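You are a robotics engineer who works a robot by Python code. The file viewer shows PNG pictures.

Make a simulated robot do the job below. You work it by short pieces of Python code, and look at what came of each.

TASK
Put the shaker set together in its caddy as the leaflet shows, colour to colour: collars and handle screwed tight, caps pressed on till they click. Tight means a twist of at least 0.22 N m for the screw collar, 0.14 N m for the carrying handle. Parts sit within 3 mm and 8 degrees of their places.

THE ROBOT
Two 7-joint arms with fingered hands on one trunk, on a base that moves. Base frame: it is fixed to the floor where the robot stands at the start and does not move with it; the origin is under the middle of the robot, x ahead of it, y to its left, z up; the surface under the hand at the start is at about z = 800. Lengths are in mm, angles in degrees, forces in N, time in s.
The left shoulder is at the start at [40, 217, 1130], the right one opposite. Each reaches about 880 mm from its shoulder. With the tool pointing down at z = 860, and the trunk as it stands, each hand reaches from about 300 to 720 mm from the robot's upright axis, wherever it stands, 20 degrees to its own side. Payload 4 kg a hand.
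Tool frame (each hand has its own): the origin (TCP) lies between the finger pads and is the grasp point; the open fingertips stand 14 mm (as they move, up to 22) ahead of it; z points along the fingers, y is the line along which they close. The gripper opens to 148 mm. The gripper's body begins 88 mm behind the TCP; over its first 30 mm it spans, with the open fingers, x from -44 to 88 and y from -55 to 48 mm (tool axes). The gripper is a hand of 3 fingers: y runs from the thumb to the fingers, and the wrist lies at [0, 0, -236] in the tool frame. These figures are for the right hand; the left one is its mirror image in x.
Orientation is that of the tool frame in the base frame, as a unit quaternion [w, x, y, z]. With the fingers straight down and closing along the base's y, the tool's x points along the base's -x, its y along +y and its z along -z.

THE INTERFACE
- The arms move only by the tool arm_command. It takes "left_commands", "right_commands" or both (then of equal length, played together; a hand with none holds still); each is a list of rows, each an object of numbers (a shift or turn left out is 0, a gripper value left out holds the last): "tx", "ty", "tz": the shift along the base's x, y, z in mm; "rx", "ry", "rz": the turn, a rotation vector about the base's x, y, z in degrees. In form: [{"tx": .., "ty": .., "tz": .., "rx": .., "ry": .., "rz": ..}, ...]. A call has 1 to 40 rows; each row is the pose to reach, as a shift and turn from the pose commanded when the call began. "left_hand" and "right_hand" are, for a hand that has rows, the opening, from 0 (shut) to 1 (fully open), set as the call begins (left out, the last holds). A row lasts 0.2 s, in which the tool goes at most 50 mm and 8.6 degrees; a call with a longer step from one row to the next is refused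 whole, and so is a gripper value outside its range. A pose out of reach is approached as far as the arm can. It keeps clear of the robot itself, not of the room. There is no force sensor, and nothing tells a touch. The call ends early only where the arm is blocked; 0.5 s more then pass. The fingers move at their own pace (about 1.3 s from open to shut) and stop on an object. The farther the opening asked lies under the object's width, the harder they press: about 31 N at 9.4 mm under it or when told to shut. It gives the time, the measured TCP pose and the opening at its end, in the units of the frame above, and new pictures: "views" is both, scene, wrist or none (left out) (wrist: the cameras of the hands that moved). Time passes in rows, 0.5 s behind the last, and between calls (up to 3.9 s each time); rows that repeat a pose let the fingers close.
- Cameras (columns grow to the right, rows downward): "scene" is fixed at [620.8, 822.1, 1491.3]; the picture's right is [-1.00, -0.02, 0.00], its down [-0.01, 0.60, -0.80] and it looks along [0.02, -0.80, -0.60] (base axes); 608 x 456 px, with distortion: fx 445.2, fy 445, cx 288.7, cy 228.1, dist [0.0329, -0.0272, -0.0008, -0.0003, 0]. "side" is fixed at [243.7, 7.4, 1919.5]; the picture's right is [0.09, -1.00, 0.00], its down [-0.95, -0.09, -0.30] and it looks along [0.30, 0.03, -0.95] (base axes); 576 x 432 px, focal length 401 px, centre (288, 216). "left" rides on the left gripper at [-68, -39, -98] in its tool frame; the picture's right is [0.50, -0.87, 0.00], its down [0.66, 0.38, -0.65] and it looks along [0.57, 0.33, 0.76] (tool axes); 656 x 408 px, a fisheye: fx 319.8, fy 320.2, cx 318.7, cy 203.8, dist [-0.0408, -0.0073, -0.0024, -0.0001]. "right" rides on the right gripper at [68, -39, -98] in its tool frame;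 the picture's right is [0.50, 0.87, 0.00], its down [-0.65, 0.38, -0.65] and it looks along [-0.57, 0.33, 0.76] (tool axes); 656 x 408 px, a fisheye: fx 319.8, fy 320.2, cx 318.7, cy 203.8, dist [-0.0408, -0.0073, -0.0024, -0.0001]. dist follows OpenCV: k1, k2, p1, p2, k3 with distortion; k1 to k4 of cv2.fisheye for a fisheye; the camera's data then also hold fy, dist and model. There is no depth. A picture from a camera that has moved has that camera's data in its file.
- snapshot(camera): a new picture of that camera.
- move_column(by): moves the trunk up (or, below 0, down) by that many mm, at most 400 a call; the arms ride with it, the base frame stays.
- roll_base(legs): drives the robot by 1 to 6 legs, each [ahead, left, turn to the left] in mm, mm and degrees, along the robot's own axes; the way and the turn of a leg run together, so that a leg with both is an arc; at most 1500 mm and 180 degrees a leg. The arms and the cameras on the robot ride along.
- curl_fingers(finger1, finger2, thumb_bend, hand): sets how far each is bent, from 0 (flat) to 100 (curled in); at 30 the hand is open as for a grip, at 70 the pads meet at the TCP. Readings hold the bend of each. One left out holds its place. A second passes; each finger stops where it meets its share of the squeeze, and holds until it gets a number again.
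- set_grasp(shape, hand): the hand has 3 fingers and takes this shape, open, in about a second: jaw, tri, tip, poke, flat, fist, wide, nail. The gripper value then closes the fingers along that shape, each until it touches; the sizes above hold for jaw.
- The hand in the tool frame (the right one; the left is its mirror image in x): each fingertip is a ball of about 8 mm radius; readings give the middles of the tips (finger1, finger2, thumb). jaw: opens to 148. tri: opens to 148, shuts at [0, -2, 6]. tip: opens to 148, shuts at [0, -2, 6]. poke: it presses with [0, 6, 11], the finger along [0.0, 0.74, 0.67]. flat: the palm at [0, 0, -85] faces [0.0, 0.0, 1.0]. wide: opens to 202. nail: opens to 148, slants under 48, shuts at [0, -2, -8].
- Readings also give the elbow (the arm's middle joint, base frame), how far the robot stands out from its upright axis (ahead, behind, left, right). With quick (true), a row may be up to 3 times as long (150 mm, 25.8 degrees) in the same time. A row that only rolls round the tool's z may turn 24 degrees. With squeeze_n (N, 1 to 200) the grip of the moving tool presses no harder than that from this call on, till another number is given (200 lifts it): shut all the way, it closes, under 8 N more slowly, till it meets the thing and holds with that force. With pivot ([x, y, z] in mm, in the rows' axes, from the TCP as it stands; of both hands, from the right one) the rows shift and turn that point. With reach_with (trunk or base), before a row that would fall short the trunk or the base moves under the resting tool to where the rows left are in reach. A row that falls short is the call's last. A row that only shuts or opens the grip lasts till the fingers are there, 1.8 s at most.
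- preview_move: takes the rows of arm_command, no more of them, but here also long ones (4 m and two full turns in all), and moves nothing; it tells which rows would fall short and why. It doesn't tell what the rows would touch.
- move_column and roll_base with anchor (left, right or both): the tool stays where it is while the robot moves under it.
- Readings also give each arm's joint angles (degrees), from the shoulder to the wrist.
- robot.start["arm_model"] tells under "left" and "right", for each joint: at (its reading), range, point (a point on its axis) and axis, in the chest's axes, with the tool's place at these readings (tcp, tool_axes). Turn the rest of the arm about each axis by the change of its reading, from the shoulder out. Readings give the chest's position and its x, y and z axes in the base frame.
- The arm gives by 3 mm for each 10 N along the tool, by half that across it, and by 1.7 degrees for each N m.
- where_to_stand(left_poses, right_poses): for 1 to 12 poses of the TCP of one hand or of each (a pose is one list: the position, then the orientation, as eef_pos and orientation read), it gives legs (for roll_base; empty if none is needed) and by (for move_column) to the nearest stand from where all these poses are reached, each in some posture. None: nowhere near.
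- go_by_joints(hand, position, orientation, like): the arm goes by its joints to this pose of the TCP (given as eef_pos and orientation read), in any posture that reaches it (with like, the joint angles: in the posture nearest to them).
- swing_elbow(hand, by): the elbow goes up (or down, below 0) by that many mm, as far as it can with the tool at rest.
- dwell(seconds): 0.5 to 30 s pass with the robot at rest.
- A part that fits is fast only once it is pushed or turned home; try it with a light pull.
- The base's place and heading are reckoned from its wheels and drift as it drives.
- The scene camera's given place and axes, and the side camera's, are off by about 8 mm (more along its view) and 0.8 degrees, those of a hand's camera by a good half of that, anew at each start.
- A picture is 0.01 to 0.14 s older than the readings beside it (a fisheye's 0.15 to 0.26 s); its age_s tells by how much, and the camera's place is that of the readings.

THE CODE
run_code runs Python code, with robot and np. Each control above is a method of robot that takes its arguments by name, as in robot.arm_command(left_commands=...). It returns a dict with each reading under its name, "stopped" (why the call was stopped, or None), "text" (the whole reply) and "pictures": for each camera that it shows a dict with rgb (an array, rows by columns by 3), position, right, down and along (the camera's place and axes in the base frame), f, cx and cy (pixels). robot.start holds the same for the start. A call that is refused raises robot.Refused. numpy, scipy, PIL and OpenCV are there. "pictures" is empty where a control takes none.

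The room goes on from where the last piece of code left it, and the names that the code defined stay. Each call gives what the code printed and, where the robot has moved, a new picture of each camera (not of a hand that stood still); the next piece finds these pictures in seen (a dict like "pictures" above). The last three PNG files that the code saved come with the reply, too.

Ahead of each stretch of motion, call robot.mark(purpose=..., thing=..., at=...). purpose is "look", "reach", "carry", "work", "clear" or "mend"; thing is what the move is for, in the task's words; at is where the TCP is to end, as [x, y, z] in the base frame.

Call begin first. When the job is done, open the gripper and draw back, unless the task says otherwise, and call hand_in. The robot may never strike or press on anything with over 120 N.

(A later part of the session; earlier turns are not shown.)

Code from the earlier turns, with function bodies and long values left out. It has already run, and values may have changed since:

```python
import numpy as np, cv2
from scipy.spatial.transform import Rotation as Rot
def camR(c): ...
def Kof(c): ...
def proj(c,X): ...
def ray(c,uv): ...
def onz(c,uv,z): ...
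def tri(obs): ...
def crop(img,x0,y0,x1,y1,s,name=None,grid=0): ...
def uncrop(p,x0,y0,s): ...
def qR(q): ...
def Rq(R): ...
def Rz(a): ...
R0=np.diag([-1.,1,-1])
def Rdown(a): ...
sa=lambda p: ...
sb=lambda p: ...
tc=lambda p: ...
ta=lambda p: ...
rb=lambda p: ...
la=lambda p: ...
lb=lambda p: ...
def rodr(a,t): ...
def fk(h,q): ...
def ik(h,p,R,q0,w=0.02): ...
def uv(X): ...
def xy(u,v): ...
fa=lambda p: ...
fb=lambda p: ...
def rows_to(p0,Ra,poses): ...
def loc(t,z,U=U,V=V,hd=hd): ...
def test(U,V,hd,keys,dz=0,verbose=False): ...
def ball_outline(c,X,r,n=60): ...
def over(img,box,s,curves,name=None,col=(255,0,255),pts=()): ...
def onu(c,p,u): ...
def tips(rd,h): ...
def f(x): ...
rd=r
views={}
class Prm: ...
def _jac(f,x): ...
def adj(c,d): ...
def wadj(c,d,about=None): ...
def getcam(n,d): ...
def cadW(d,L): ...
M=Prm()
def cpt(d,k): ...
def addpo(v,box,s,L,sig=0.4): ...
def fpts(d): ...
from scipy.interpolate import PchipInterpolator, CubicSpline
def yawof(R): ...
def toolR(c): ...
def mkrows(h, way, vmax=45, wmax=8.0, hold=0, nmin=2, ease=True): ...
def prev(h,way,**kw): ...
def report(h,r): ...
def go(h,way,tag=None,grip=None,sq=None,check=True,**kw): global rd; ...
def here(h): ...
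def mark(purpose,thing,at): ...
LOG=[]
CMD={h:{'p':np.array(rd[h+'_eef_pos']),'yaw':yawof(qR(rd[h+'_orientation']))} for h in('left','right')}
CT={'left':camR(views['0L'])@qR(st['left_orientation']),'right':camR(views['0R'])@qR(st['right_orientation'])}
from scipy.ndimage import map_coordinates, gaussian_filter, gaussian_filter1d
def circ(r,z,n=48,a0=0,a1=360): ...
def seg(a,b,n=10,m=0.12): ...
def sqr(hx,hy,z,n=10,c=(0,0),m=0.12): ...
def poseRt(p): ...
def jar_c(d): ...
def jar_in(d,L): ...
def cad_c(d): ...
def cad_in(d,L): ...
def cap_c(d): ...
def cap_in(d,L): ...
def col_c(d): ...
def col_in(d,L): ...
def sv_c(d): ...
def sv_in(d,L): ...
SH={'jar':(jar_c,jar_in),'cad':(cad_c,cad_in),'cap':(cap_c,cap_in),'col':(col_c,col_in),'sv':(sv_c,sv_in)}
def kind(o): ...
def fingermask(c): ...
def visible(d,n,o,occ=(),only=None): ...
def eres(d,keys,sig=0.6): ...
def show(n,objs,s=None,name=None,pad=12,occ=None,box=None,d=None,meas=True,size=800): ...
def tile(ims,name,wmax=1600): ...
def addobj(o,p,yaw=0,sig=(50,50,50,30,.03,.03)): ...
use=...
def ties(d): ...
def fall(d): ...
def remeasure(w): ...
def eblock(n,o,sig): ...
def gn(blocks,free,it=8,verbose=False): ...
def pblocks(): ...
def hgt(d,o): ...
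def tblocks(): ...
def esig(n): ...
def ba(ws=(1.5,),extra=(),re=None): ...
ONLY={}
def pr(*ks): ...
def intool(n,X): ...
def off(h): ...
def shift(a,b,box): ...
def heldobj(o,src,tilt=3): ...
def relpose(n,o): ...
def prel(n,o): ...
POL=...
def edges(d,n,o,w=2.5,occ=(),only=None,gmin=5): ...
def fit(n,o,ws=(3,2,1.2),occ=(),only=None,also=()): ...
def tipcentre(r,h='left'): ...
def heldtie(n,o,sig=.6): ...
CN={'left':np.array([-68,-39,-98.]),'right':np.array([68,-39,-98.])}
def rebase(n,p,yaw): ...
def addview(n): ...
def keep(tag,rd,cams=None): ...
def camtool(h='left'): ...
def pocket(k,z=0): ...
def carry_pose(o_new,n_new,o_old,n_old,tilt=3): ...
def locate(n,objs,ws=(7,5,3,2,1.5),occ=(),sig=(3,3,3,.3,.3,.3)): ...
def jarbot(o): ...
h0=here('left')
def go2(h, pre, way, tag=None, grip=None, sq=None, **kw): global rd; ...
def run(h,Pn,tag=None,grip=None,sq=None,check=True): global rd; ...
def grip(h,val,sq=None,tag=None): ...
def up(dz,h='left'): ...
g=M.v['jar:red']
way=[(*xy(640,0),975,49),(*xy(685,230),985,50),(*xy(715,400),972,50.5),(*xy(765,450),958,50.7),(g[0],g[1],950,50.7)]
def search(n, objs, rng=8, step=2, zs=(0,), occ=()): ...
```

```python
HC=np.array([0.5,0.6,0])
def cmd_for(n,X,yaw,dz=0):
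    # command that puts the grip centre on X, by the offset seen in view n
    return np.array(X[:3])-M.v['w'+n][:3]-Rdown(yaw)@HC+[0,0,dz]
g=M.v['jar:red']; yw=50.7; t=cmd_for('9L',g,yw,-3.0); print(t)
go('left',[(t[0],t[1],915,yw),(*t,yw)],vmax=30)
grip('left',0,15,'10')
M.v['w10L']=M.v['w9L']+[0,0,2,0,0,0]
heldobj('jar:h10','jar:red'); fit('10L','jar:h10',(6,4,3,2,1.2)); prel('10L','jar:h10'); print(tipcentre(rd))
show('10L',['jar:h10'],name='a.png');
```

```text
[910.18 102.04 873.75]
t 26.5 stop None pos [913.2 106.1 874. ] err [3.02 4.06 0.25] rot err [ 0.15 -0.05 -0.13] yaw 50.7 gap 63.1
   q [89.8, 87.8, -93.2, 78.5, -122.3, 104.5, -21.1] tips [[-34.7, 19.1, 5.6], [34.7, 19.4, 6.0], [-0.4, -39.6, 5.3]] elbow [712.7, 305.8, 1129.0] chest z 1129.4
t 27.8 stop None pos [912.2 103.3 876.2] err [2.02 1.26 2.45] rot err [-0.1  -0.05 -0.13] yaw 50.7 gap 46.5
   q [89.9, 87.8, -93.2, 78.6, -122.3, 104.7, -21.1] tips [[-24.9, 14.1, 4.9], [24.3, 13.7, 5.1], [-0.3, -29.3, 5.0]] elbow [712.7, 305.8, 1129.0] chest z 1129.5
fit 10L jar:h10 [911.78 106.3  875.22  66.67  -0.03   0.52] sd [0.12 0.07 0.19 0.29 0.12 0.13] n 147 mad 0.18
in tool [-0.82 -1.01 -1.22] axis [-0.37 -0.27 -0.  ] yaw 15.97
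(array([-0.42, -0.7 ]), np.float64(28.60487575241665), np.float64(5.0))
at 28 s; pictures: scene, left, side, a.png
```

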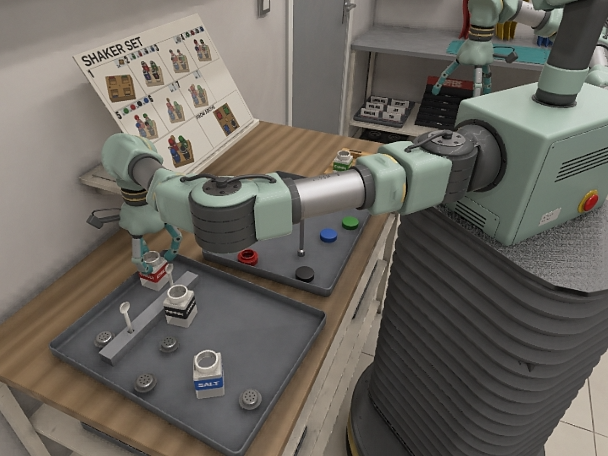

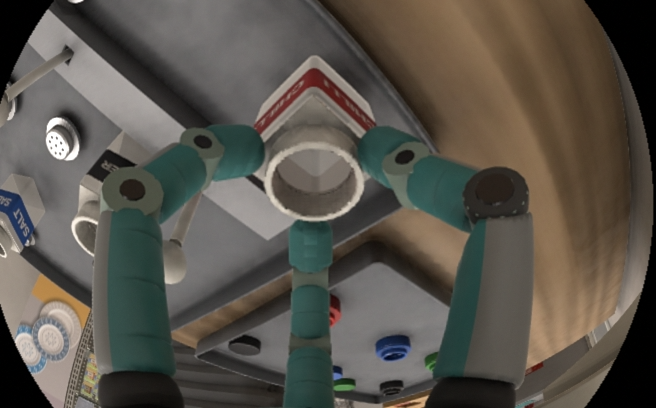

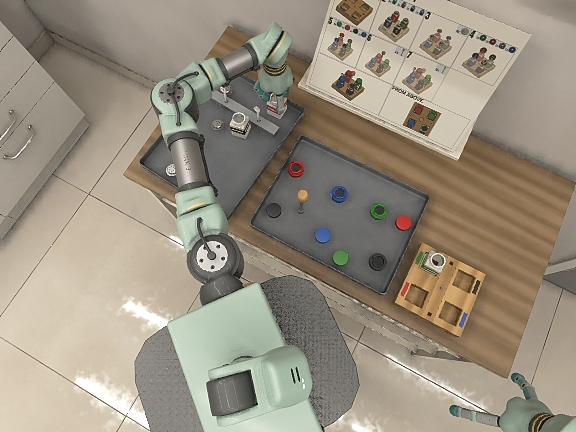

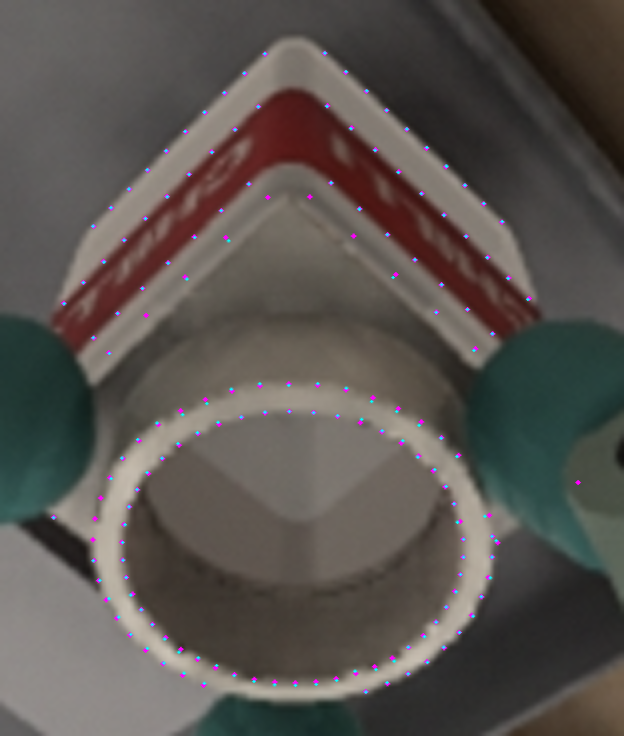

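```python
def hover_jar(k,n,o,w,gap=10):
    R,t=relpose(n,o); Q=R0@R; ry=np.degrees(np.arctan2(Q[1,0],Q[0,0])); yw=M.v['cad:'][3]+90-ry
    b=t+R@np.array([0,0,-M.v['jdim'][5]])
    return np.r_[pocket(k,gap)-Rdown(yw)@b-np.array(w[:3]),yw]
def look_jar(k,tag,n_old,o_old,w,extra=()):
    n=tag+'L'; o='jar:h'+tag; M.v['w'+n]=np.array(w,float).copy(); carry_pose(o,n,o_old,n_old)
    if np.abs(search(n,['cad:'],6,1,occ=[o]+list(extra))).max()>0: pass
    carry_pose(o,n,o_old,n_old); locate(n,['cad:'],ws=(3,2,1.5),occ=[o]+list(extra))
    carry_pose(o,n,o_old,n_old); fit(n,o,(3,2,1.2),occ=['cad:']); prel(n,o)
    d=pocket(k)-jarbot(o); dy=(M.v['cad:'][3]-M.v[o][3]+45)%90-45; print('to go',d,'turn',dy)
    show(n,['cad:',o],box=(170,0,490,290),s=4,name='a.png',occ=['cad:',o]+list(extra)); return d,dy
def seat(k,o): M.add('jar:P'+k,[*pocket(k,M.v['jdim'][5]-17.3),M.v['cad:'][3],0,0],[1,1,1,1,.1,.1])
seat('green',None)
hv=hover_jar('red','10L','jar:h10',[3.8,3.8,0.5]); print(hv)
mark('carry','red jar',[hv[0],hv[1],hv[2]-28])
a=here('left')
way=[(a[0],a[1],950,a[3]),(*xy(745,445),985,50.7),(*xy(690,350),990,51),(*xy(675,220),990,51),(*xy(600,20),985,51),(*xy(500,-100),970,51),(hv[0],hv[1]+2,935,hv[3]),tuple(hv)]
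go('left',way,tag='11')
d,dy=look_jar('red','11','10L','jar:h10',[3.8,3.8,.5,.15,0,0],['jar:Pgreen'])
```

```text
[ 378.96 -321.97  911.89   51.05]
t 32.6 stop None pos [ 379.6 -320.3  912.8] err [0.64 1.67 0.91] rot err [ 0.05  0.15 -0.12] yaw 51.05 gap 44.6
   q [87.7, 11.0, -83.3, 95.9, -131.9, 118.7, 65.9] tips [[-24.2, 14.4, 4.6], [25.1, 13.8, 6.0], [0.0, -27.9, 5.6]] elbow [589.4, -134.2, 1122.6] chest z 1131.4
w11L [ 5.18  3.17  1.13  0.25 -0.15 -0.1 ] [0.33 0.3  0.41 0.18 0.16 0.09]
fit 11L jar:h11 [ 384.87 -319.14  913.78   68.1    -0.08   -0.46] sd [0.13 0.08 0.22 0.26 0.13 0.13] n 136 mad 0.18
in tool [-0.2  -0.78 -0.76] axis [-0.06  0.45 -0.  ] yaw 17.16
to go [ -1.93   0.91 -10.16] turn -1.0882213151272566
at 33 s; pictures: scene, left, side, a.png
```

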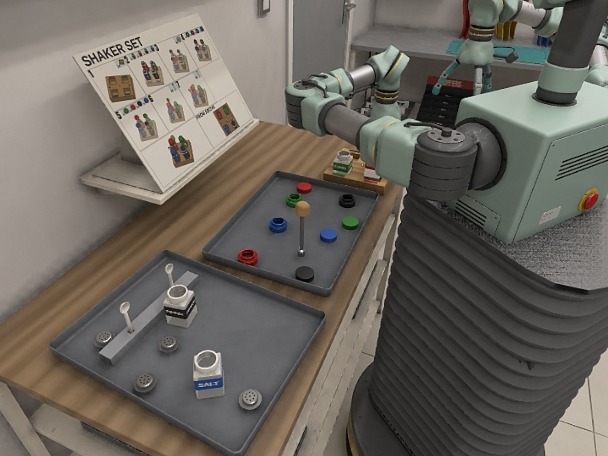

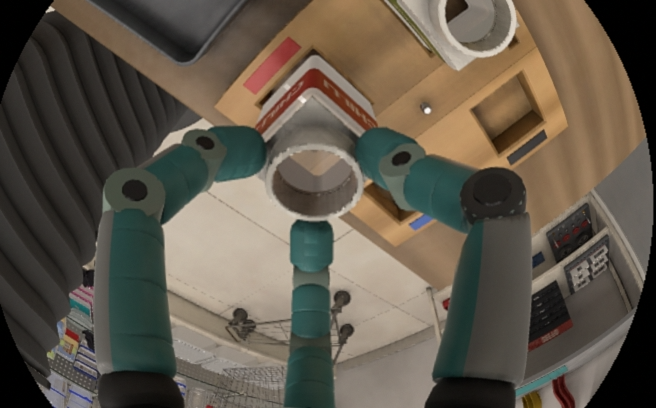

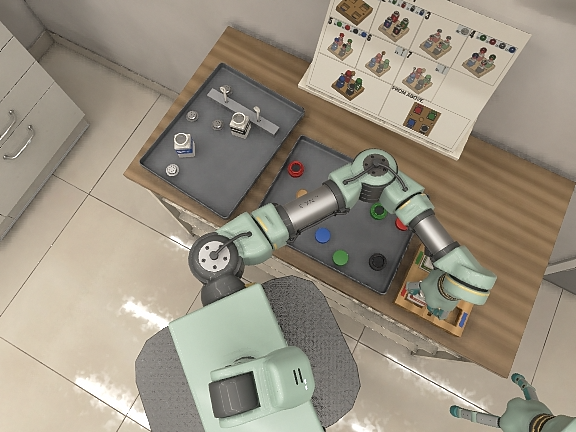

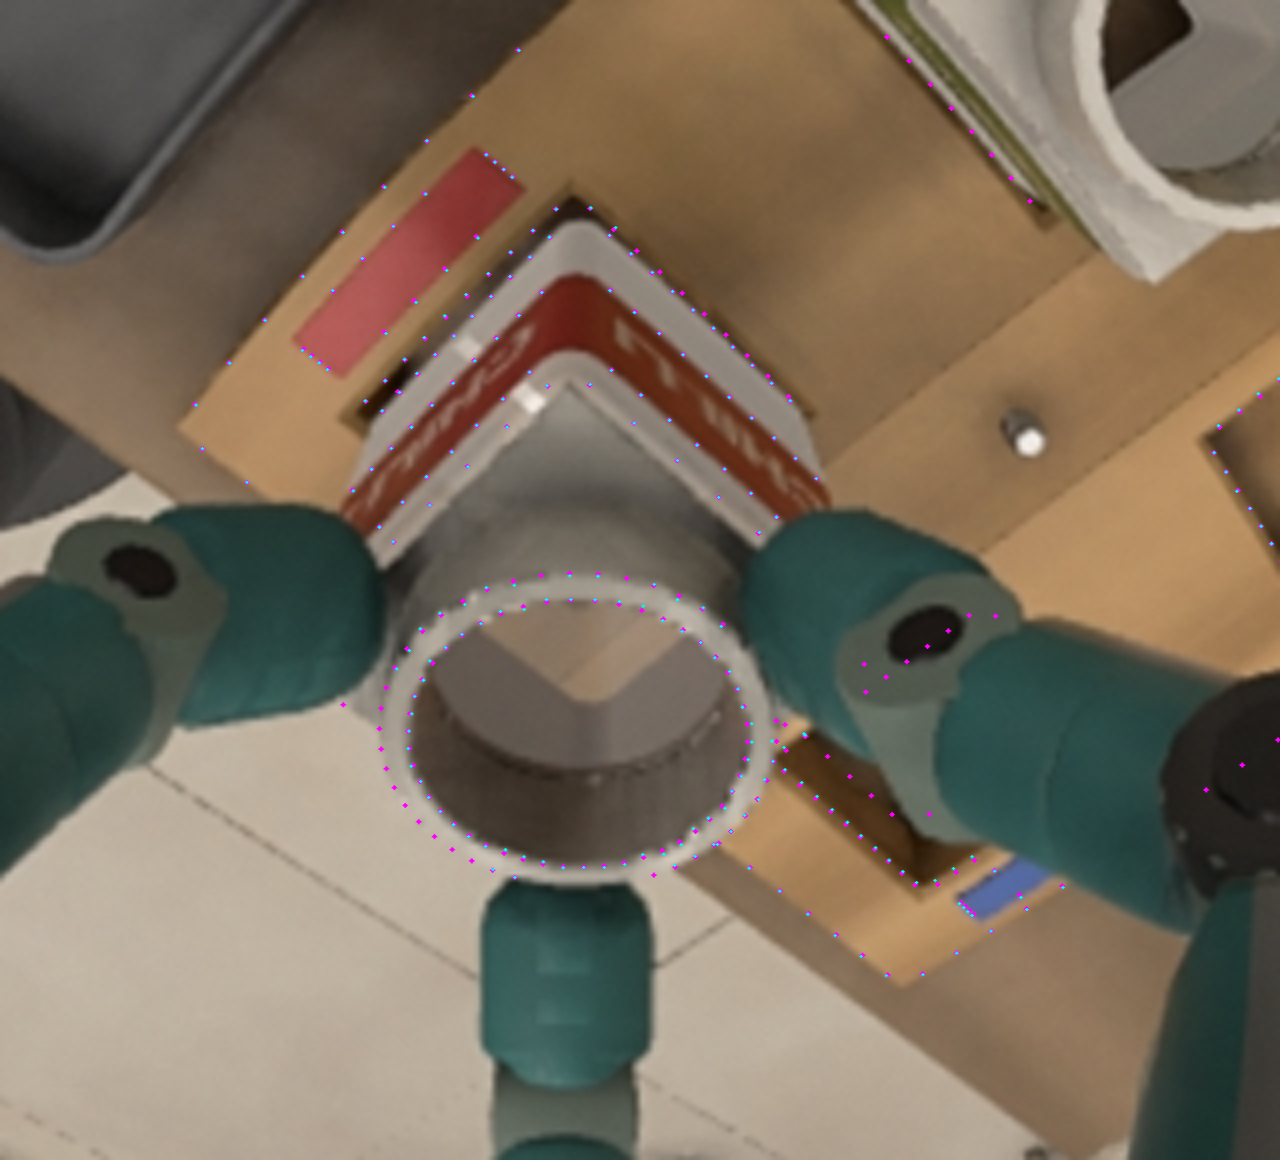

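```python
def insert_jar(k,d,dy,tag,n_old,o_old,extra=()):
    a=here('left'); x,y,yw=a[0]+d[0],a[1]+d[1],a[3]+dy
    go2('left',[(x,y,a[2]-3,yw)],[(x,y,a[2]+d[2]-17.3-1.5,yw)],tag=tag,vmax=8)
    n=tag+'L'; o='jar:h'+tag; M.v['w'+n]=M.v['w'+n_old]+[0,0,1.5,0,0,0]; carry_pose(o,n,o_old,n_old)
    locate(n,['cad:'],ws=(4,3,2,1.5),occ=[o]+list(extra)); carry_pose(o,n,o_old,n_old); fit(n,o,(3,2,1.2),occ=['cad:']); prel(n,o)
    print('seated',pocket(k)-jarbot(o),(M.v['cad:'][3]-M.v[o][3]+45)%90-45)
    show(n,['cad:',o],box=(170,0,490,290),s=3,name='a.png',occ=['cad:',o]+list(extra))
insert_jar('red',d,dy,'12','11L','jar:h11',['jar:Pgreen'])
```

```text
t 34.0 stop None pos [ 377.7 -318.9  886.4] err [0.67 2.15 3.47] rot err [-0.06 -0.15 -0.01] yaw 49.96 gap 44.7
   q [85.0, 10.8, -84.7, 96.2, -133.5, 116.4, 66.5] tips [[-24.2, 14.4, 4.6], [25.1, 13.8, 6.0], [-0.9, -28.9, 4.6]] elbow [587.9, -131.9, 1103.2] chest z 1131.4
w12L [ 4.27  3.04  4.35  0.22 -0.24 -0.14] [0.25 0.24 0.41 0.19 0.13 0.09]
fit 12L jar:h12 [ 382.03 -318.4   887.91   66.92   -0.16   -0.5 ] sd [0.13 0.08 0.23 0.31 0.19 0.19] n 117 mad 0.23
in tool [-0.18 -0.81 -0.63] axis [-0.12  0.44 -0.  ] yaw 17.1
seated [ 0.85  0.28 15.71] 0.09789083700016477
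at 34 s; pictures: scene, left, side, a.png
```

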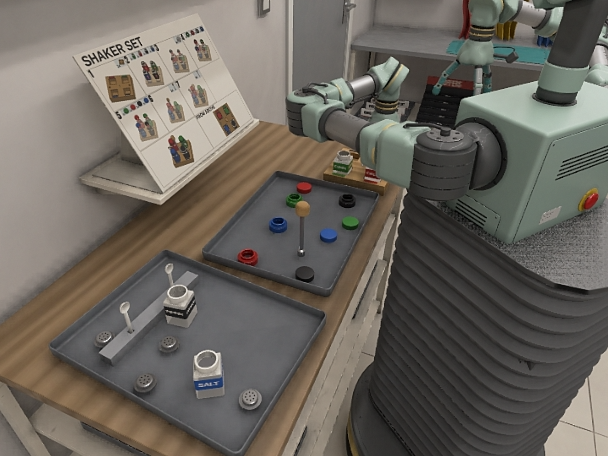

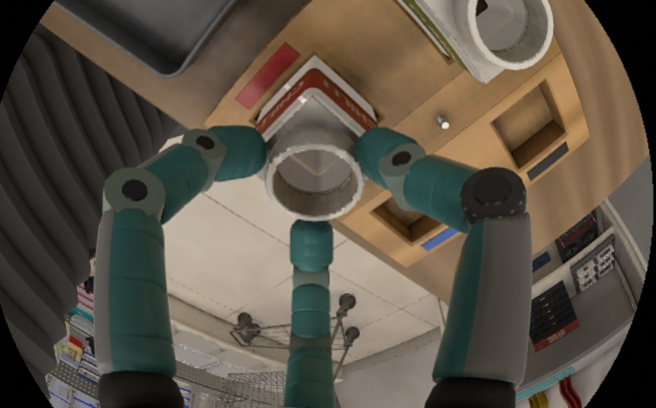

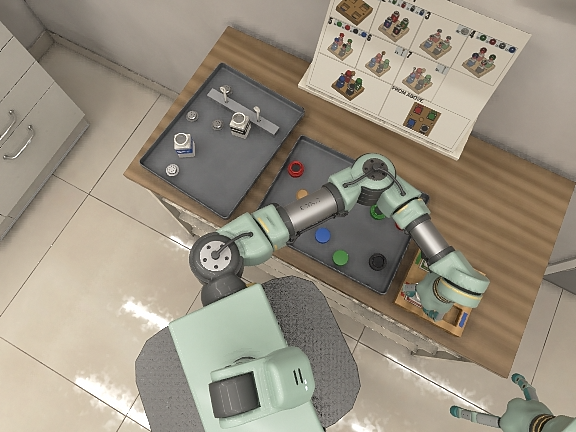

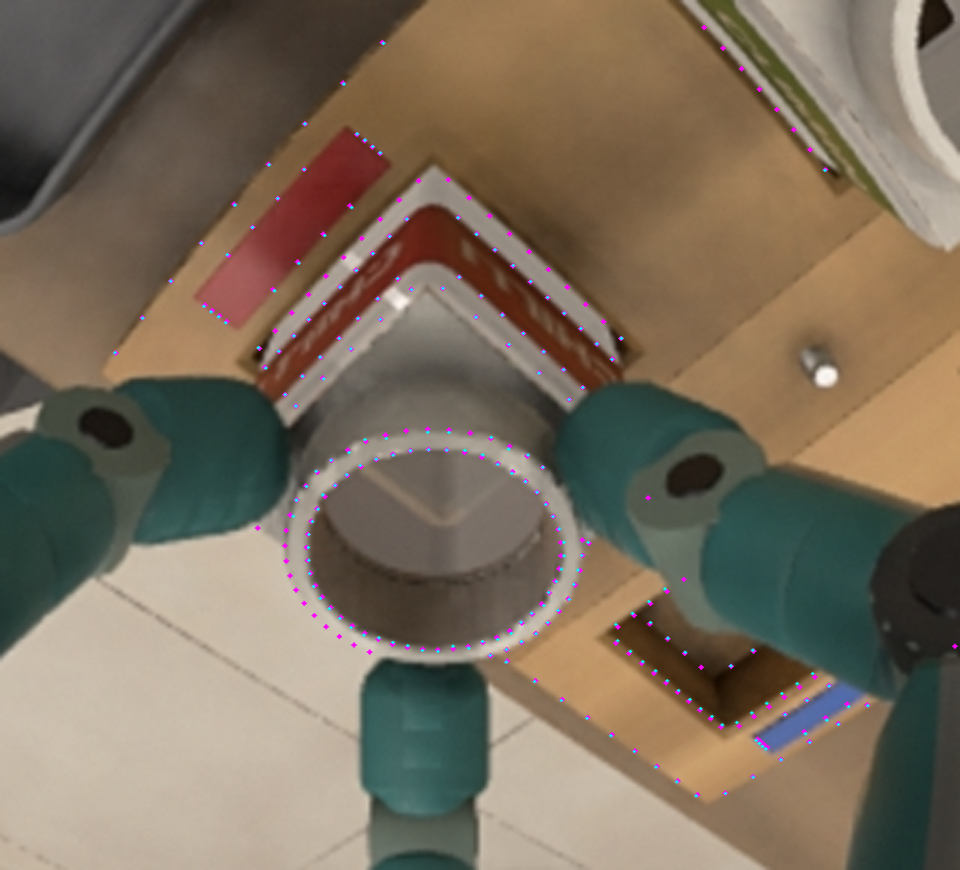

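```python
seat('red',None)
def release(thing,dz=45,g=0.42,rel=(2.5,3.5,4)):
    mark('clear',thing,up(dz)); go2('left',[up(a) for a in rel],[up(dz)],grip=g,vmax=25)
release('red jar')
g=M.v['jar:black']; yw=72; t=np.r_[g[:2]-[0.5,2.0],950]
way=[(*xy(570,-10),975,53),(*xy(675,230),985,61),(*xy(688,420),968,68),(*t,yw)]
mark('reach','black jar',[g[0],g[1],875])
go('left',way,tag='13')
print(search('13L',['jar:black'],8,1,(-2,0,2))); locate('13L',['jar:black'],ws=(2,1.5)); fit('13L','jar:black',(1.5,1.2)); prel('13L','jar:black')
show('13L',['jar:black'],name='a.png');
```

```text
t 36.0 stop None pos [ 378.9 -319.5  928.2] err [1.87 1.55 0.27] rot err [ 0.    0.   -0.01] yaw 49.96 gap 61.6
   q [89.7, 10.7, -83.1, 95.9, -130.2, 119.3, 65.1] tips [[-33.9, 19.7, 5.9], [34.0, 20.3, 6.4], [0.5, -38.9, 6.0]] elbow [588.4, -133.7, 1135.6] chest z 1131.4
t 40.9 stop None pos [834.4 206.3 951.1] err [1.94 1.05 1.1 ] rot err [0.09 0.07 0.18] yaw 72.0 gap 61.6
   q [102.3, 106.8, -86.8, 100.1, -140.1, 133.4, -13.7] tips [[-33.9, 19.7, 5.9], [34.0, 20.3, 6.4], [0.5, -38.9, 6.0]] elbow [647.3, 405.9, 1115.4] chest z 1129.5
[0. 4. 0.]
w13L [-0.5   3.74 -0.42  0.15  0.03  0.07] [0.33 0.31 0.5  0.17 0.17 0.24]
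fit 13L jar:black [832.97 207.25 875.    75.87  -0.     0.  ] sd [0.12 0.11 0.4  0.33 0.03 0.03] n 169 mad 0.19
in tool [ 1.52 -1.59 74.58] axis [-0.14  0.07 -0.  ] yaw 3.8
at 41 s; pictures: scene, left, side, a.png
```

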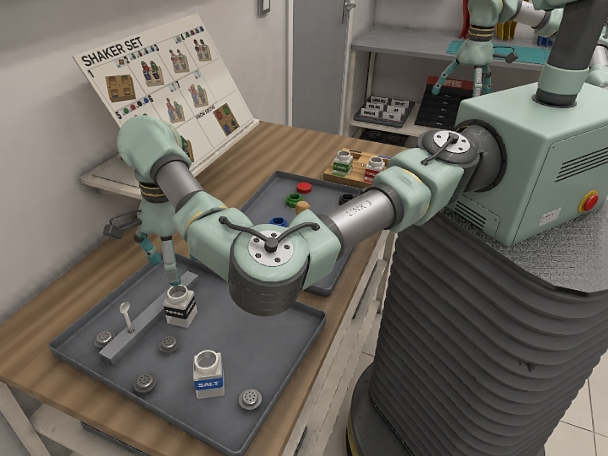

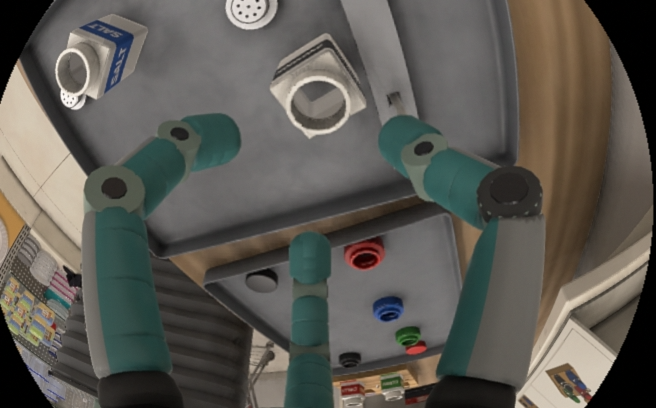

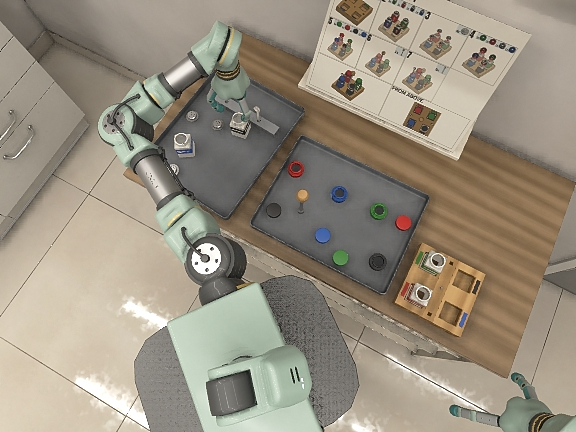

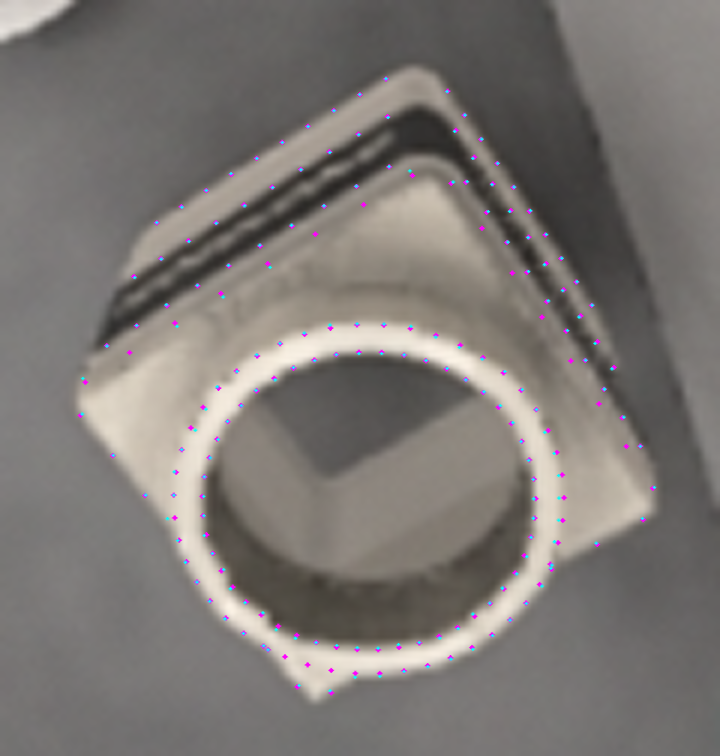

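```python
print(proj(getcam('13L',M.v),M.v['sp2']),M.v['sp2'],intool('13L',M.v['sp2']-M.v['w13L'][:3]))
HC=np.array([0.,0.,0])
def pick_jar(k,n,yw,tag):
    g=M.v['jar:'+k]; t=cmd_for(n,g,yw,-2.7); print(t)
    go('left',[(t[0],t[1],915,yw),(*t,yw)],vmax=30)
    grip('left',0,15,tag); n2=tag+'L'; o='jar:h'+tag
    M.v['w'+n2]=M.v['w'+n]+[0,0,1.7,0,0,0]
    heldobj(o,'jar:'+k); fit(n2,o,(6,4,3,2,1.2)); prel(n2,o); print(tipcentre(rd)); show(n2,[o],name='a.png')
pick_jar('black','13L',72,'14')
```

```text
[[411.81 142.47]] [858.53 157.32 889.41] [ 40.94 -41.25  60.18]
[833.47 203.51 872.72]
t 42.5 stop None pos [833.7 205.  873.2] err [0.23 1.49 0.48] rot err [0.12 0.23 0.18] yaw 72.0 gap 61.6
   q [109.6, 108.7, -105.1, 100.9, -134.1, 116.2, -3.4] tips [[-33.9, 19.7, 5.9], [34.0, 20.3, 6.4], [0.5, -38.9, 6.0]] elbow [642.3, 411.2, 1092.0] chest z 1128.4
t 43.8 stop None pos [833.7 205.3 874.8] err [0.23 1.79 2.08] rot err [0.09 0.07 0.18] yaw 72.0 gap 45.0
   q [109.5, 108.8, -104.9, 101.0, -134.1, 116.3, -3.5] tips [[-25.9, 14.6, 4.8], [27.2, 15.5, 5.1], [0.6, -27.1, 4.5]] elbow [642.7, 409.2, 1093.8] chest z 1128.4
fit 14L jar:h14 [831.36 205.86 875.5   78.32  -0.1   -0.01] sd [0.11 0.09 0.18 0.3  0.12 0.12] n 147 mad 0.16
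in tool [ 1.82  1.11 -1.5 ] axis [-0.23  0.11 -0.  ] yaw 6.25
(array([0.87, 2.34]), np.float64(29.440146330266852), np.float64(4.8))
at 44 s; pictures: scene, left, side, a.png
```

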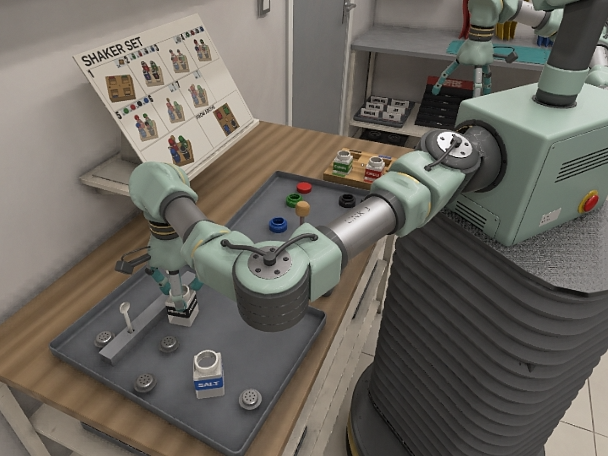

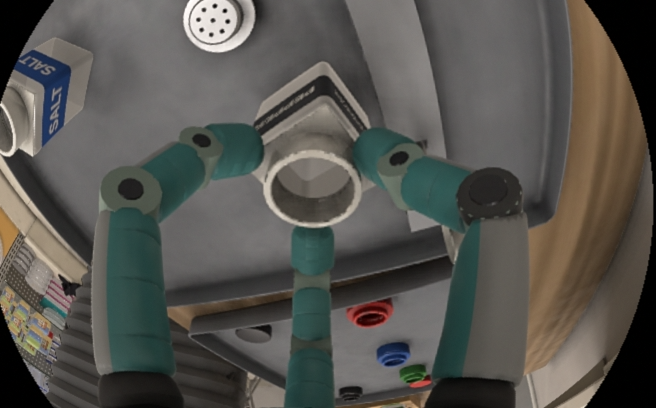

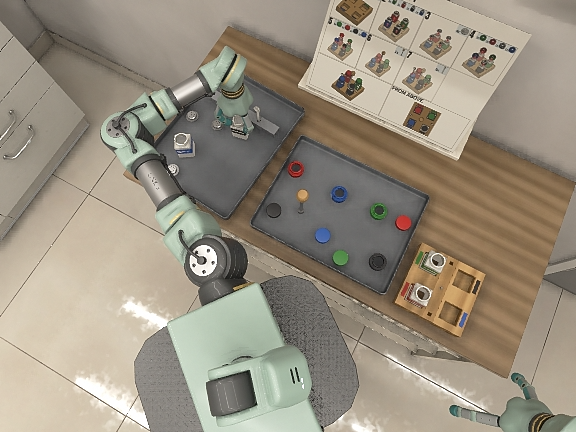

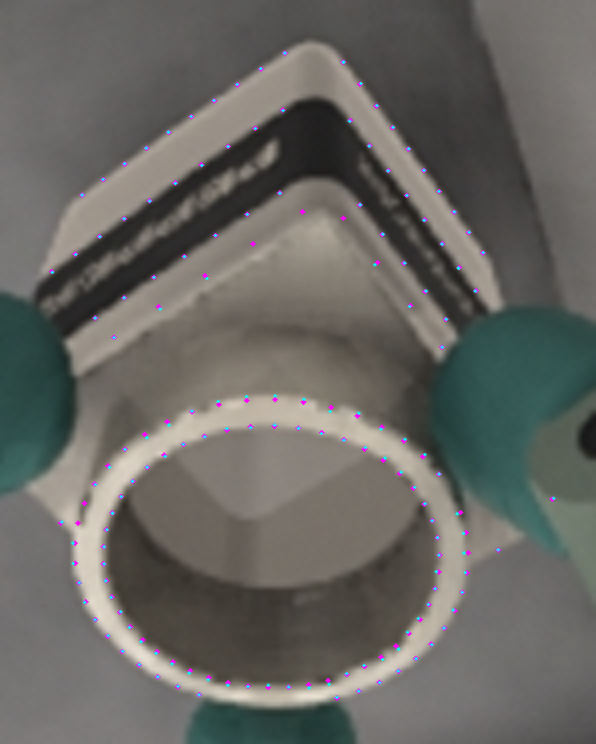

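```python
hv=hover_jar('black','14L','jar:h14',[4,3.8,0.8]); print(hv,uv(hv[:3]))
mark('carry','black jar',[hv[0],hv[1],hv[2]-28])
a=here('left')
way=[(a[0],a[1],955,a[3]),(*xy(675,470),985,71),(*xy(680,230),990,68),(*xy(660,-20),988,65),(*xy(610,-190),975,62),(hv[0]+2,hv[1]+1,935,hv[3]),tuple(hv)]
go2('left',[up(3)],way,tag='15')
d,dy=look_jar('black','15','14L','jar:h14',[4,3.8,.8,.15,0,0],['jar:Pgreen','jar:Pred'])
```

```text
[ 431.87 -445.46  911.31   60.76] [ 570.33 -244.29]
t 49.9 stop None pos [ 433.1 -443.5  912.3] err [1.23 1.96 0.99] rot err [ 0.02 -0.26  0.16] yaw 60.76 gap 43.2
   q [89.4, -1.8, -83.3, 52.3, -133.8, 116.3, 46.3] tips [[-25.6, 12.0, 5.3], [26.7, 15.1, 5.6], [0.2, -24.2, 4.3]] elbow [519.9, -170.9, 1131.4] chest z 1129.1
w15L [ 4.72  4.16  0.61  0.32 -0.07 -0.02] [0.32 0.4  0.45 0.19 0.2  0.1 ]
fit 15L jar:h15 [ 433.53 -441.06  913.09   67.82   -2.48   -2.01] sd [0.12 0.08 0.18 0.28 0.12 0.13] n 141 mad 0.15
in tool [ 1.28  2.79 -1.17] axis [-1.5   3.06 -0.  ] yaw 7.04
to go [-2.03  1.13 -9.58] turn -0.8064584468671967
at 50 s; pictures: scene, left, side, a.png
```

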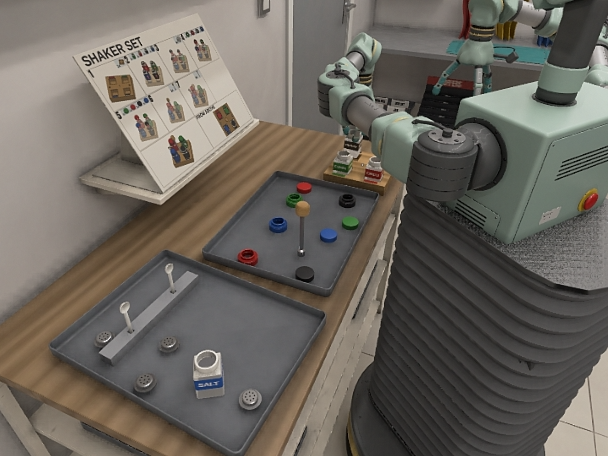

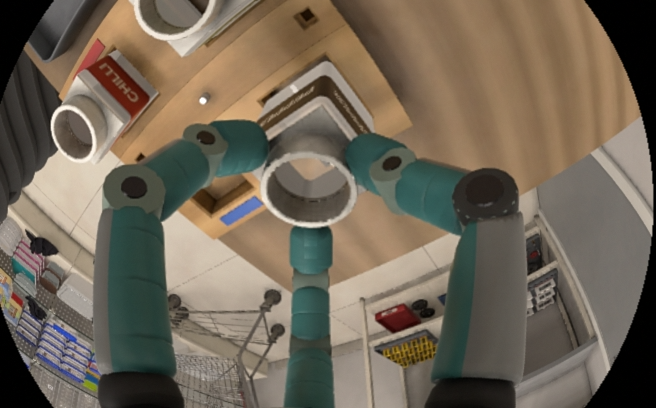

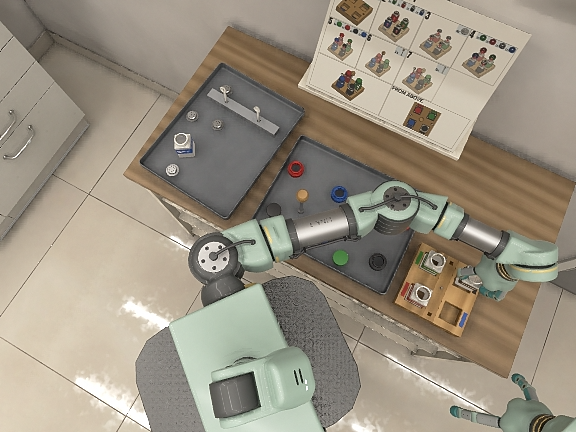

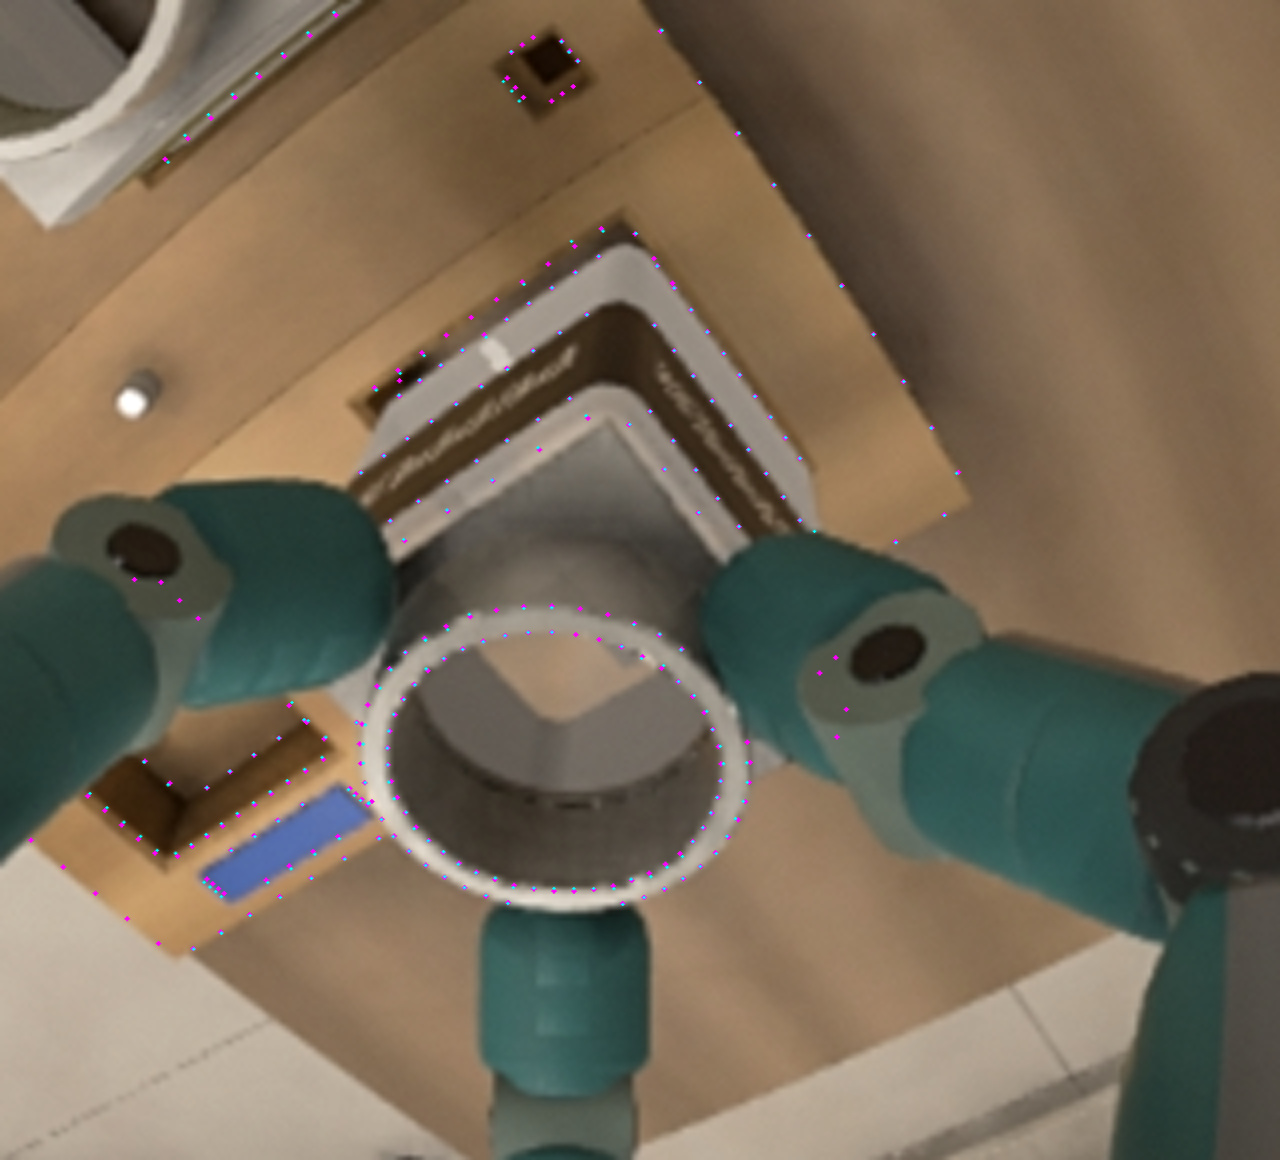

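```python
lib7=r'''
def R6(p): return Rot.from_rotvec(np.radians([p[4],p[5],0])).as_matrix()@Rdown(p[3])
def six(p,h=None):
    p=list(p); return np.array(p+[0,0] if len(p)==4 else p,float)
def here(h='left'): c=CMD[h]; return np.r_[c['p'],c['yaw'],c.get('tilt',[0,0])]
def up(dz,h='left'): a=here(h); a[2]+=dz; return a
def path(start,way,vmax=45,wmax=8.0,hold=0,nmin=2,ease=(True,True)):
    W=np.array([six(start)]+[six(w) for w in way],float)
    ln=lambda Q:np.maximum(np.linalg.norm(np.diff(Q[:,:3],axis=0),axis=1)/vmax,np.linalg.norm(np.diff(Q[:,3:],axis=0),axis=1)/wmax)
    s=np.r_[0,np.cumsum(ln(W)+1e-6)]; sp=PchipInterpolator(s,W); ss=np.linspace(0,s[-1],2000); L=np.r_[0,np.cumsum(ln(sp(ss))+1e-9)]
    n=max(nmin,int(np.ceil(L[-1]+0.6*sum(ease)))); w=np.ones(n)
    if n>2:
        if ease[0]: w[0]=.4
        if ease[1]: w[-1]=.4
    Pn=sp(np.interp(np.cumsum(w)/w.sum()*L[-1],L,ss)); Pn[-1]=W[-1]
    return np.vstack([Pn]+[Pn[-1:]]*hold)
def torows(h,Pn):
    W0=here(h); rows=[]
    for p in Pn:
        p=six(p)
        if np.abs(np.r_[p[4:],W0[4:]]).max()<1e-9: r=np.array([0,0,p[3]-W0[3]])
        else:
            r=Rot.from_matrix(R6(p)@R6(W0).T).as_rotvec(degrees=True); a=np.linalg.norm(r)
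            if abs(r[2]-(p[3]-W0[3]))>90: r=r/a*(a-360)
        rows.append(dict(tx=float(p[0]-W0[0]),ty=float(p[1]-W0[1]),tz=float(p[2]-W0[2]),rx=float(r[0]),ry=float(r[1]),rz=float(r[2])))
    return rows
def report(h,r):
    p=np.array(r[h+'_eef_pos']); R=qR(r[h+'_orientation'])
    print('t',r['t'],'stop',r['stopped'],'cmd',here(h),'err',p-CMD[h]['p'],'rot err',Rot.from_matrix(R@R6(here(h)).T).as_rotvec(degrees=True),'gap',r[h+'_finger_gap'])
    print('   q',r[h+'_joint angles'],'tips',r[h+'_fingertips'],'elbow',r[h+'_elbow'])
def run(h,Pn,tag=None,grip=None,sq=None,check=True):
    global rd
    Pn=np.array([six(p) for p in Pn]); rows=torows(h,Pn)
    if check:
        t=robot.preview_move(**{h+'_commands':rows})['text']
        assert t.startswith('every row'),t
    a={h+'_commands':rows}
    if grip is not None: a[h+'_hand']=float(grip)
    if sq is not None: a['squeeze_n']=sq
    if tag: a['views']='wrist'
    r=robot.arm_command(**a); rd=r
    CMD[h]={'p':Pn[-1,:3].copy(),'yaw':float(Pn[-1,3]),'tilt':Pn[-1,4:].copy()}
    report(h,r); LOG.append((dict(CMD[h]),{k:v for k,v in r.items() if k not in('pictures','text')}))
    if tag: keep(tag,r,r['pictures'])
    if r['stopped']: print(r['text']); raise RuntimeError('stopped')
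    return r
def go(h,way,tag=None,grip=None,sq=None,**kw): return run(h,path(here(h),way,**kw),tag,grip,sq)
def go2(h,pre,way,tag=None,grip=None,sq=None,**kw): return run(h,np.vstack([[six(p) for p in pre]]+([path(pre[-1],way,**kw)] if len(way) else [])),tag,grip,sq)
def grip(h,val,sq=None,tag=None,n=1): return run(h,[here(h)]*n,tag,val,sq,check=False)
def prev(h,Pn): return robot.preview_move(**{h+'_commands':torows(h,Pn)})['text'].split('\n')[0]
def rebase(n,p6):
    c=views[n]; h=c['cam']; R=R6(p6)
    if 'given' not in c: c['given']=(c['position'].copy(),camR(c).copy(),list(c['rd'][h+'_eef_pos']))
    c['position']=p6[:3]+R@CN[h]; c['right'],c['down'],c['along']=CT[h]@R.T; c['rd'][h+'_eef_pos']=[float(a) for a in p6[:3]]; c['rd'][h+'_orientation']=Rq(R); c['p6']=p6.copy()
def keep(tag,rd,cams=None):
    for k,c in (cams or seen).items():
        c=dict(c); c['rd']={a:b for a,b in rd.items() if a not in('pictures','text')}; c['cam']=k; n=tag+k[0].upper() if k!='side' else tag+'T'; views[n]=c
        if k in('left','right'): rebase(n,here(k)); addview(n)
def level_cmd(n,o,Lpt,target,yaw_obj=None,yaw_tool=None,level=True):
    # command that puts the held thing's point Lpt on target, upright, given view n
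    Rr_,tr=relpose(n,o); w=M.v['w'+n]; Qw=Rot.from_rotvec(np.radians(w[3:])).as_matrix(); Ro,to=poseRt(M.v[o]); p=views[n]['p6'].copy()
    if yaw_tool is not None: dy=yaw_tool-p[3]
    else: dy=0 if yaw_obj is None else (yaw_obj-M.v[o][3]+45)%90-45
    p[3]+=dy
    if level:
        for _ in range(3):
            a=Qw@R6(p)@Rr_[:,2]; p[4:]+=np.degrees(np.cross(a,[0,0,1]))[:2]
    p[:3]=np.array(target)-w[:3]-Qw@R6(p)@(tr+Rr_@np.array(Lpt,float))
    return p
'''
open('lib7.py','w').write(lib7); exec(lib7)
views['15L']['p6']=here('left')
def insert_jar(k,tag,n_old,o_old,extra=()):
    B=[0,0,-M.v['jdim'][5]]
    p1=level_cmd(n_old,o_old,B,pocket(k,5),M.v['cad:'][3]); p2=p1.copy(); p2[2]-=5+16.7+2.0; print(p1)
    go2('left',[p1],[p2],tag=tag,vmax=8)
    n=tag+'L'; o='jar:h'+tag; M.v['w'+n]=M.v['w'+n_old]+[0,0,1.5,0,0,0]; carry_pose(o,n,o_old,n_old)
    locate(n,['cad:'],ws=(4,3,2,1.5),occ=[o]+list(extra)); carry_pose(o,n,o_old,n_old); fit(n,o,(3,2,1.2),occ=['cad:']); prel(n,o)
    print('seated',pocket(k)-jarbot(o),(M.v['cad:'][3]-M.v[o][3]+45)%90-45)
    show(n,['cad:',o],box=(170,0,490,290),s=3,name='a.png',occ=['cad:',o]+list(extra))
insert_jar('black','16','15L','jar:h15',['jar:Pgreen','jar:Pred'])
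```

```text
[ 432.31 -447.41  906.73   59.96    2.51    1.97]
t 51.6 stop None cmd [ 432.31 -447.41  883.03   59.96    2.51    1.97] err [2.09 1.21 1.67] rot err [-0.32 -0.03 -0.21] gap 43.2
   q [87.1, -4.0, -84.0, 45.3, -132.0, 114.7, 41.4] tips [[-25.6, 12.0, 5.3], [26.7, 15.1, 5.6], [0.2, -24.2, 4.3]] elbow [505.8, -177.3, 1117.2]
w16L [ 3.67  2.83  1.32  0.37 -0.33 -0.37] [0.22 0.24 0.45 0.18 0.21 0.1 ]
fit 16L jar:h16 [ 432.93 -444.34  885.63   66.73    0.01   -0.23] sd [0.13 0.07 0.18 0.33 0.19 0.18] n 124 mad 0.18
in tool [ 1.3   2.8  -1.19] axis [-1.55  3.05 -0.  ] yaw 7.09
seated [ 0.78  1.31 17.98] 0.284546940943855
at 52 s; pictures: scene, left, side, a.png
```

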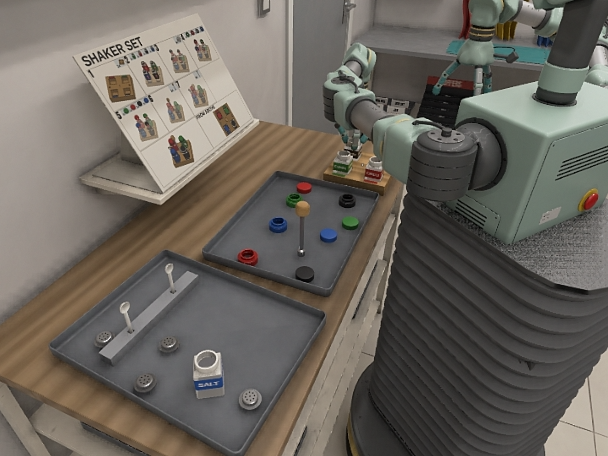

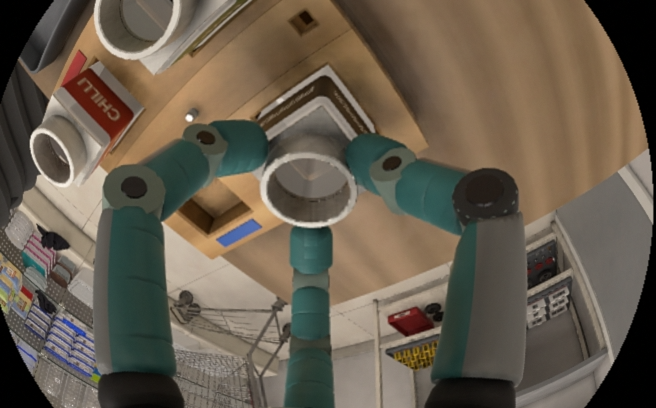

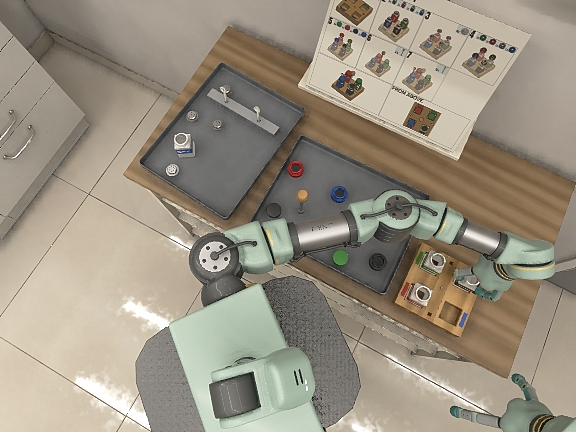

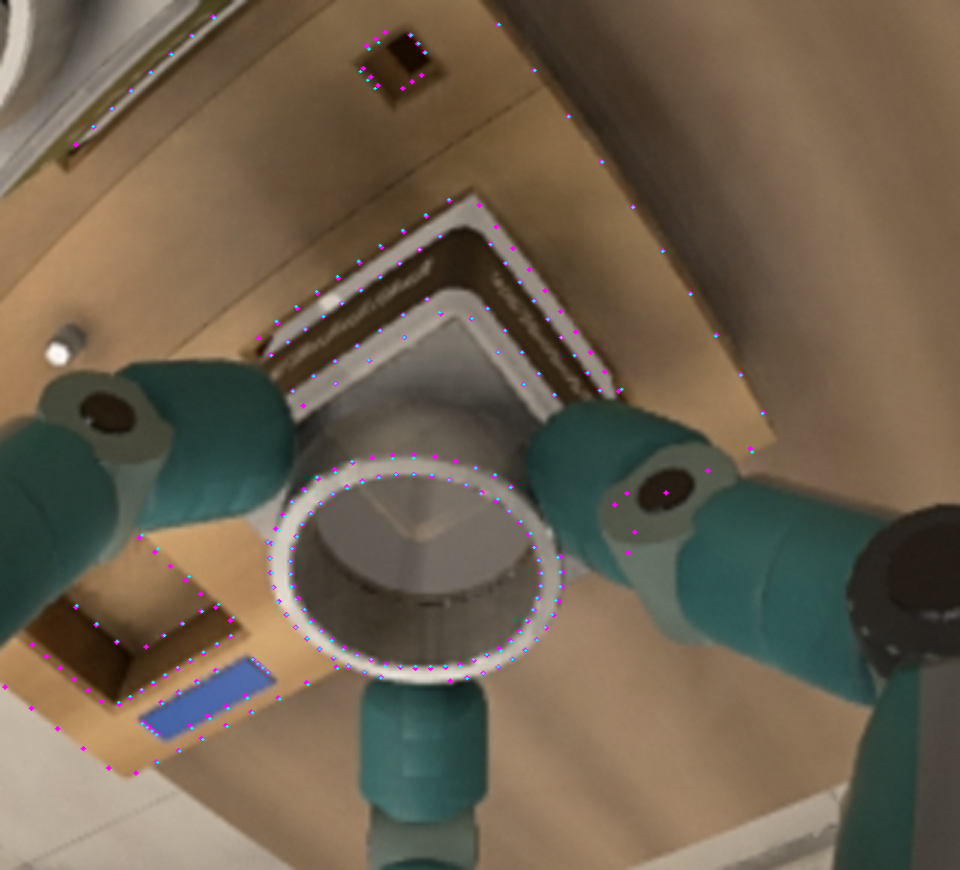

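```python
seat('black',None)
release('black jar',rel=(1.0,1.5,2.5))
g=M.v['jar:blue']; yw=84; t=np.r_[g[:2]-[0,2.0],950]
way=[(*xy(640,-60),970,63),(*xy(680,230),985,71),(*xy(640,500),965,79),(*t,yw)]
Pn=path(here(),way); print(prev('left',Pn)); print(prev('left',np.vstack([Pn,path(Pn[-1],[(t[0],t[1],873,yw)])])))
mark('reach','blue jar',[g[0],g[1],875])
run('left',Pn,'17')
print(search('17L',['jar:blue'],8,1,(-2,0,2))); locate('17L',['jar:blue'],ws=(2,1.5)); fit('17L','jar:blue',(1.5,1.2)); prel('17L','jar:blue')
show('17L',['jar:blue'],name='a.png');
```

```text
t 53.4 stop None cmd [ 432.31 -447.41  928.03   59.96    2.51    1.97] err [0.99 1.91 1.47] rot err [-0.32 -0.03 -0.21] gap 63.7
   q [91.8, -4.1, -84.6, 44.9, -130.1, 118.6, 39.3] tips [[-33.8, 20.1, 6.2], [33.7, 18.7, 6.1], [0.5, -39.6, 7.0]] elbow [502.7, -178.9, 1144.2]
every row is in reach
every row is in reach
t 59.0 stop None cmd [751.77 358.79 950.    84.     0.     0.  ] err [0.83 1.01 0.2 ] rot err [-0.08  0.09 -0.32] gap 63.7
   q [93.6, 131.7, -78.4, 108.4, -135.5, 131.3, -16.9] tips [[-33.8, 20.1, 6.2], [33.7, 18.7, 6.1], [0.5, -39.6, 7.0]] elbow [517.5, 499.1, 1116.8]
[-1.  3. -2.]
w17L [-0.62  3.11 -1.15  0.07  0.05 -0.04] [0.3  0.34 0.49 0.17 0.17 0.24]
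fit 17L jar:blue [751.78 360.8  875.     9.48  -0.    -0.  ] sd [0.1  0.13 0.39 0.34 0.03 0.03] n 163 mad 0.15
in tool [ 1.13 -0.82 73.85] axis [-0.07  0.06 -0.  ] yaw -74.48
at 59 s; pictures: scene, left, side, a.png
```

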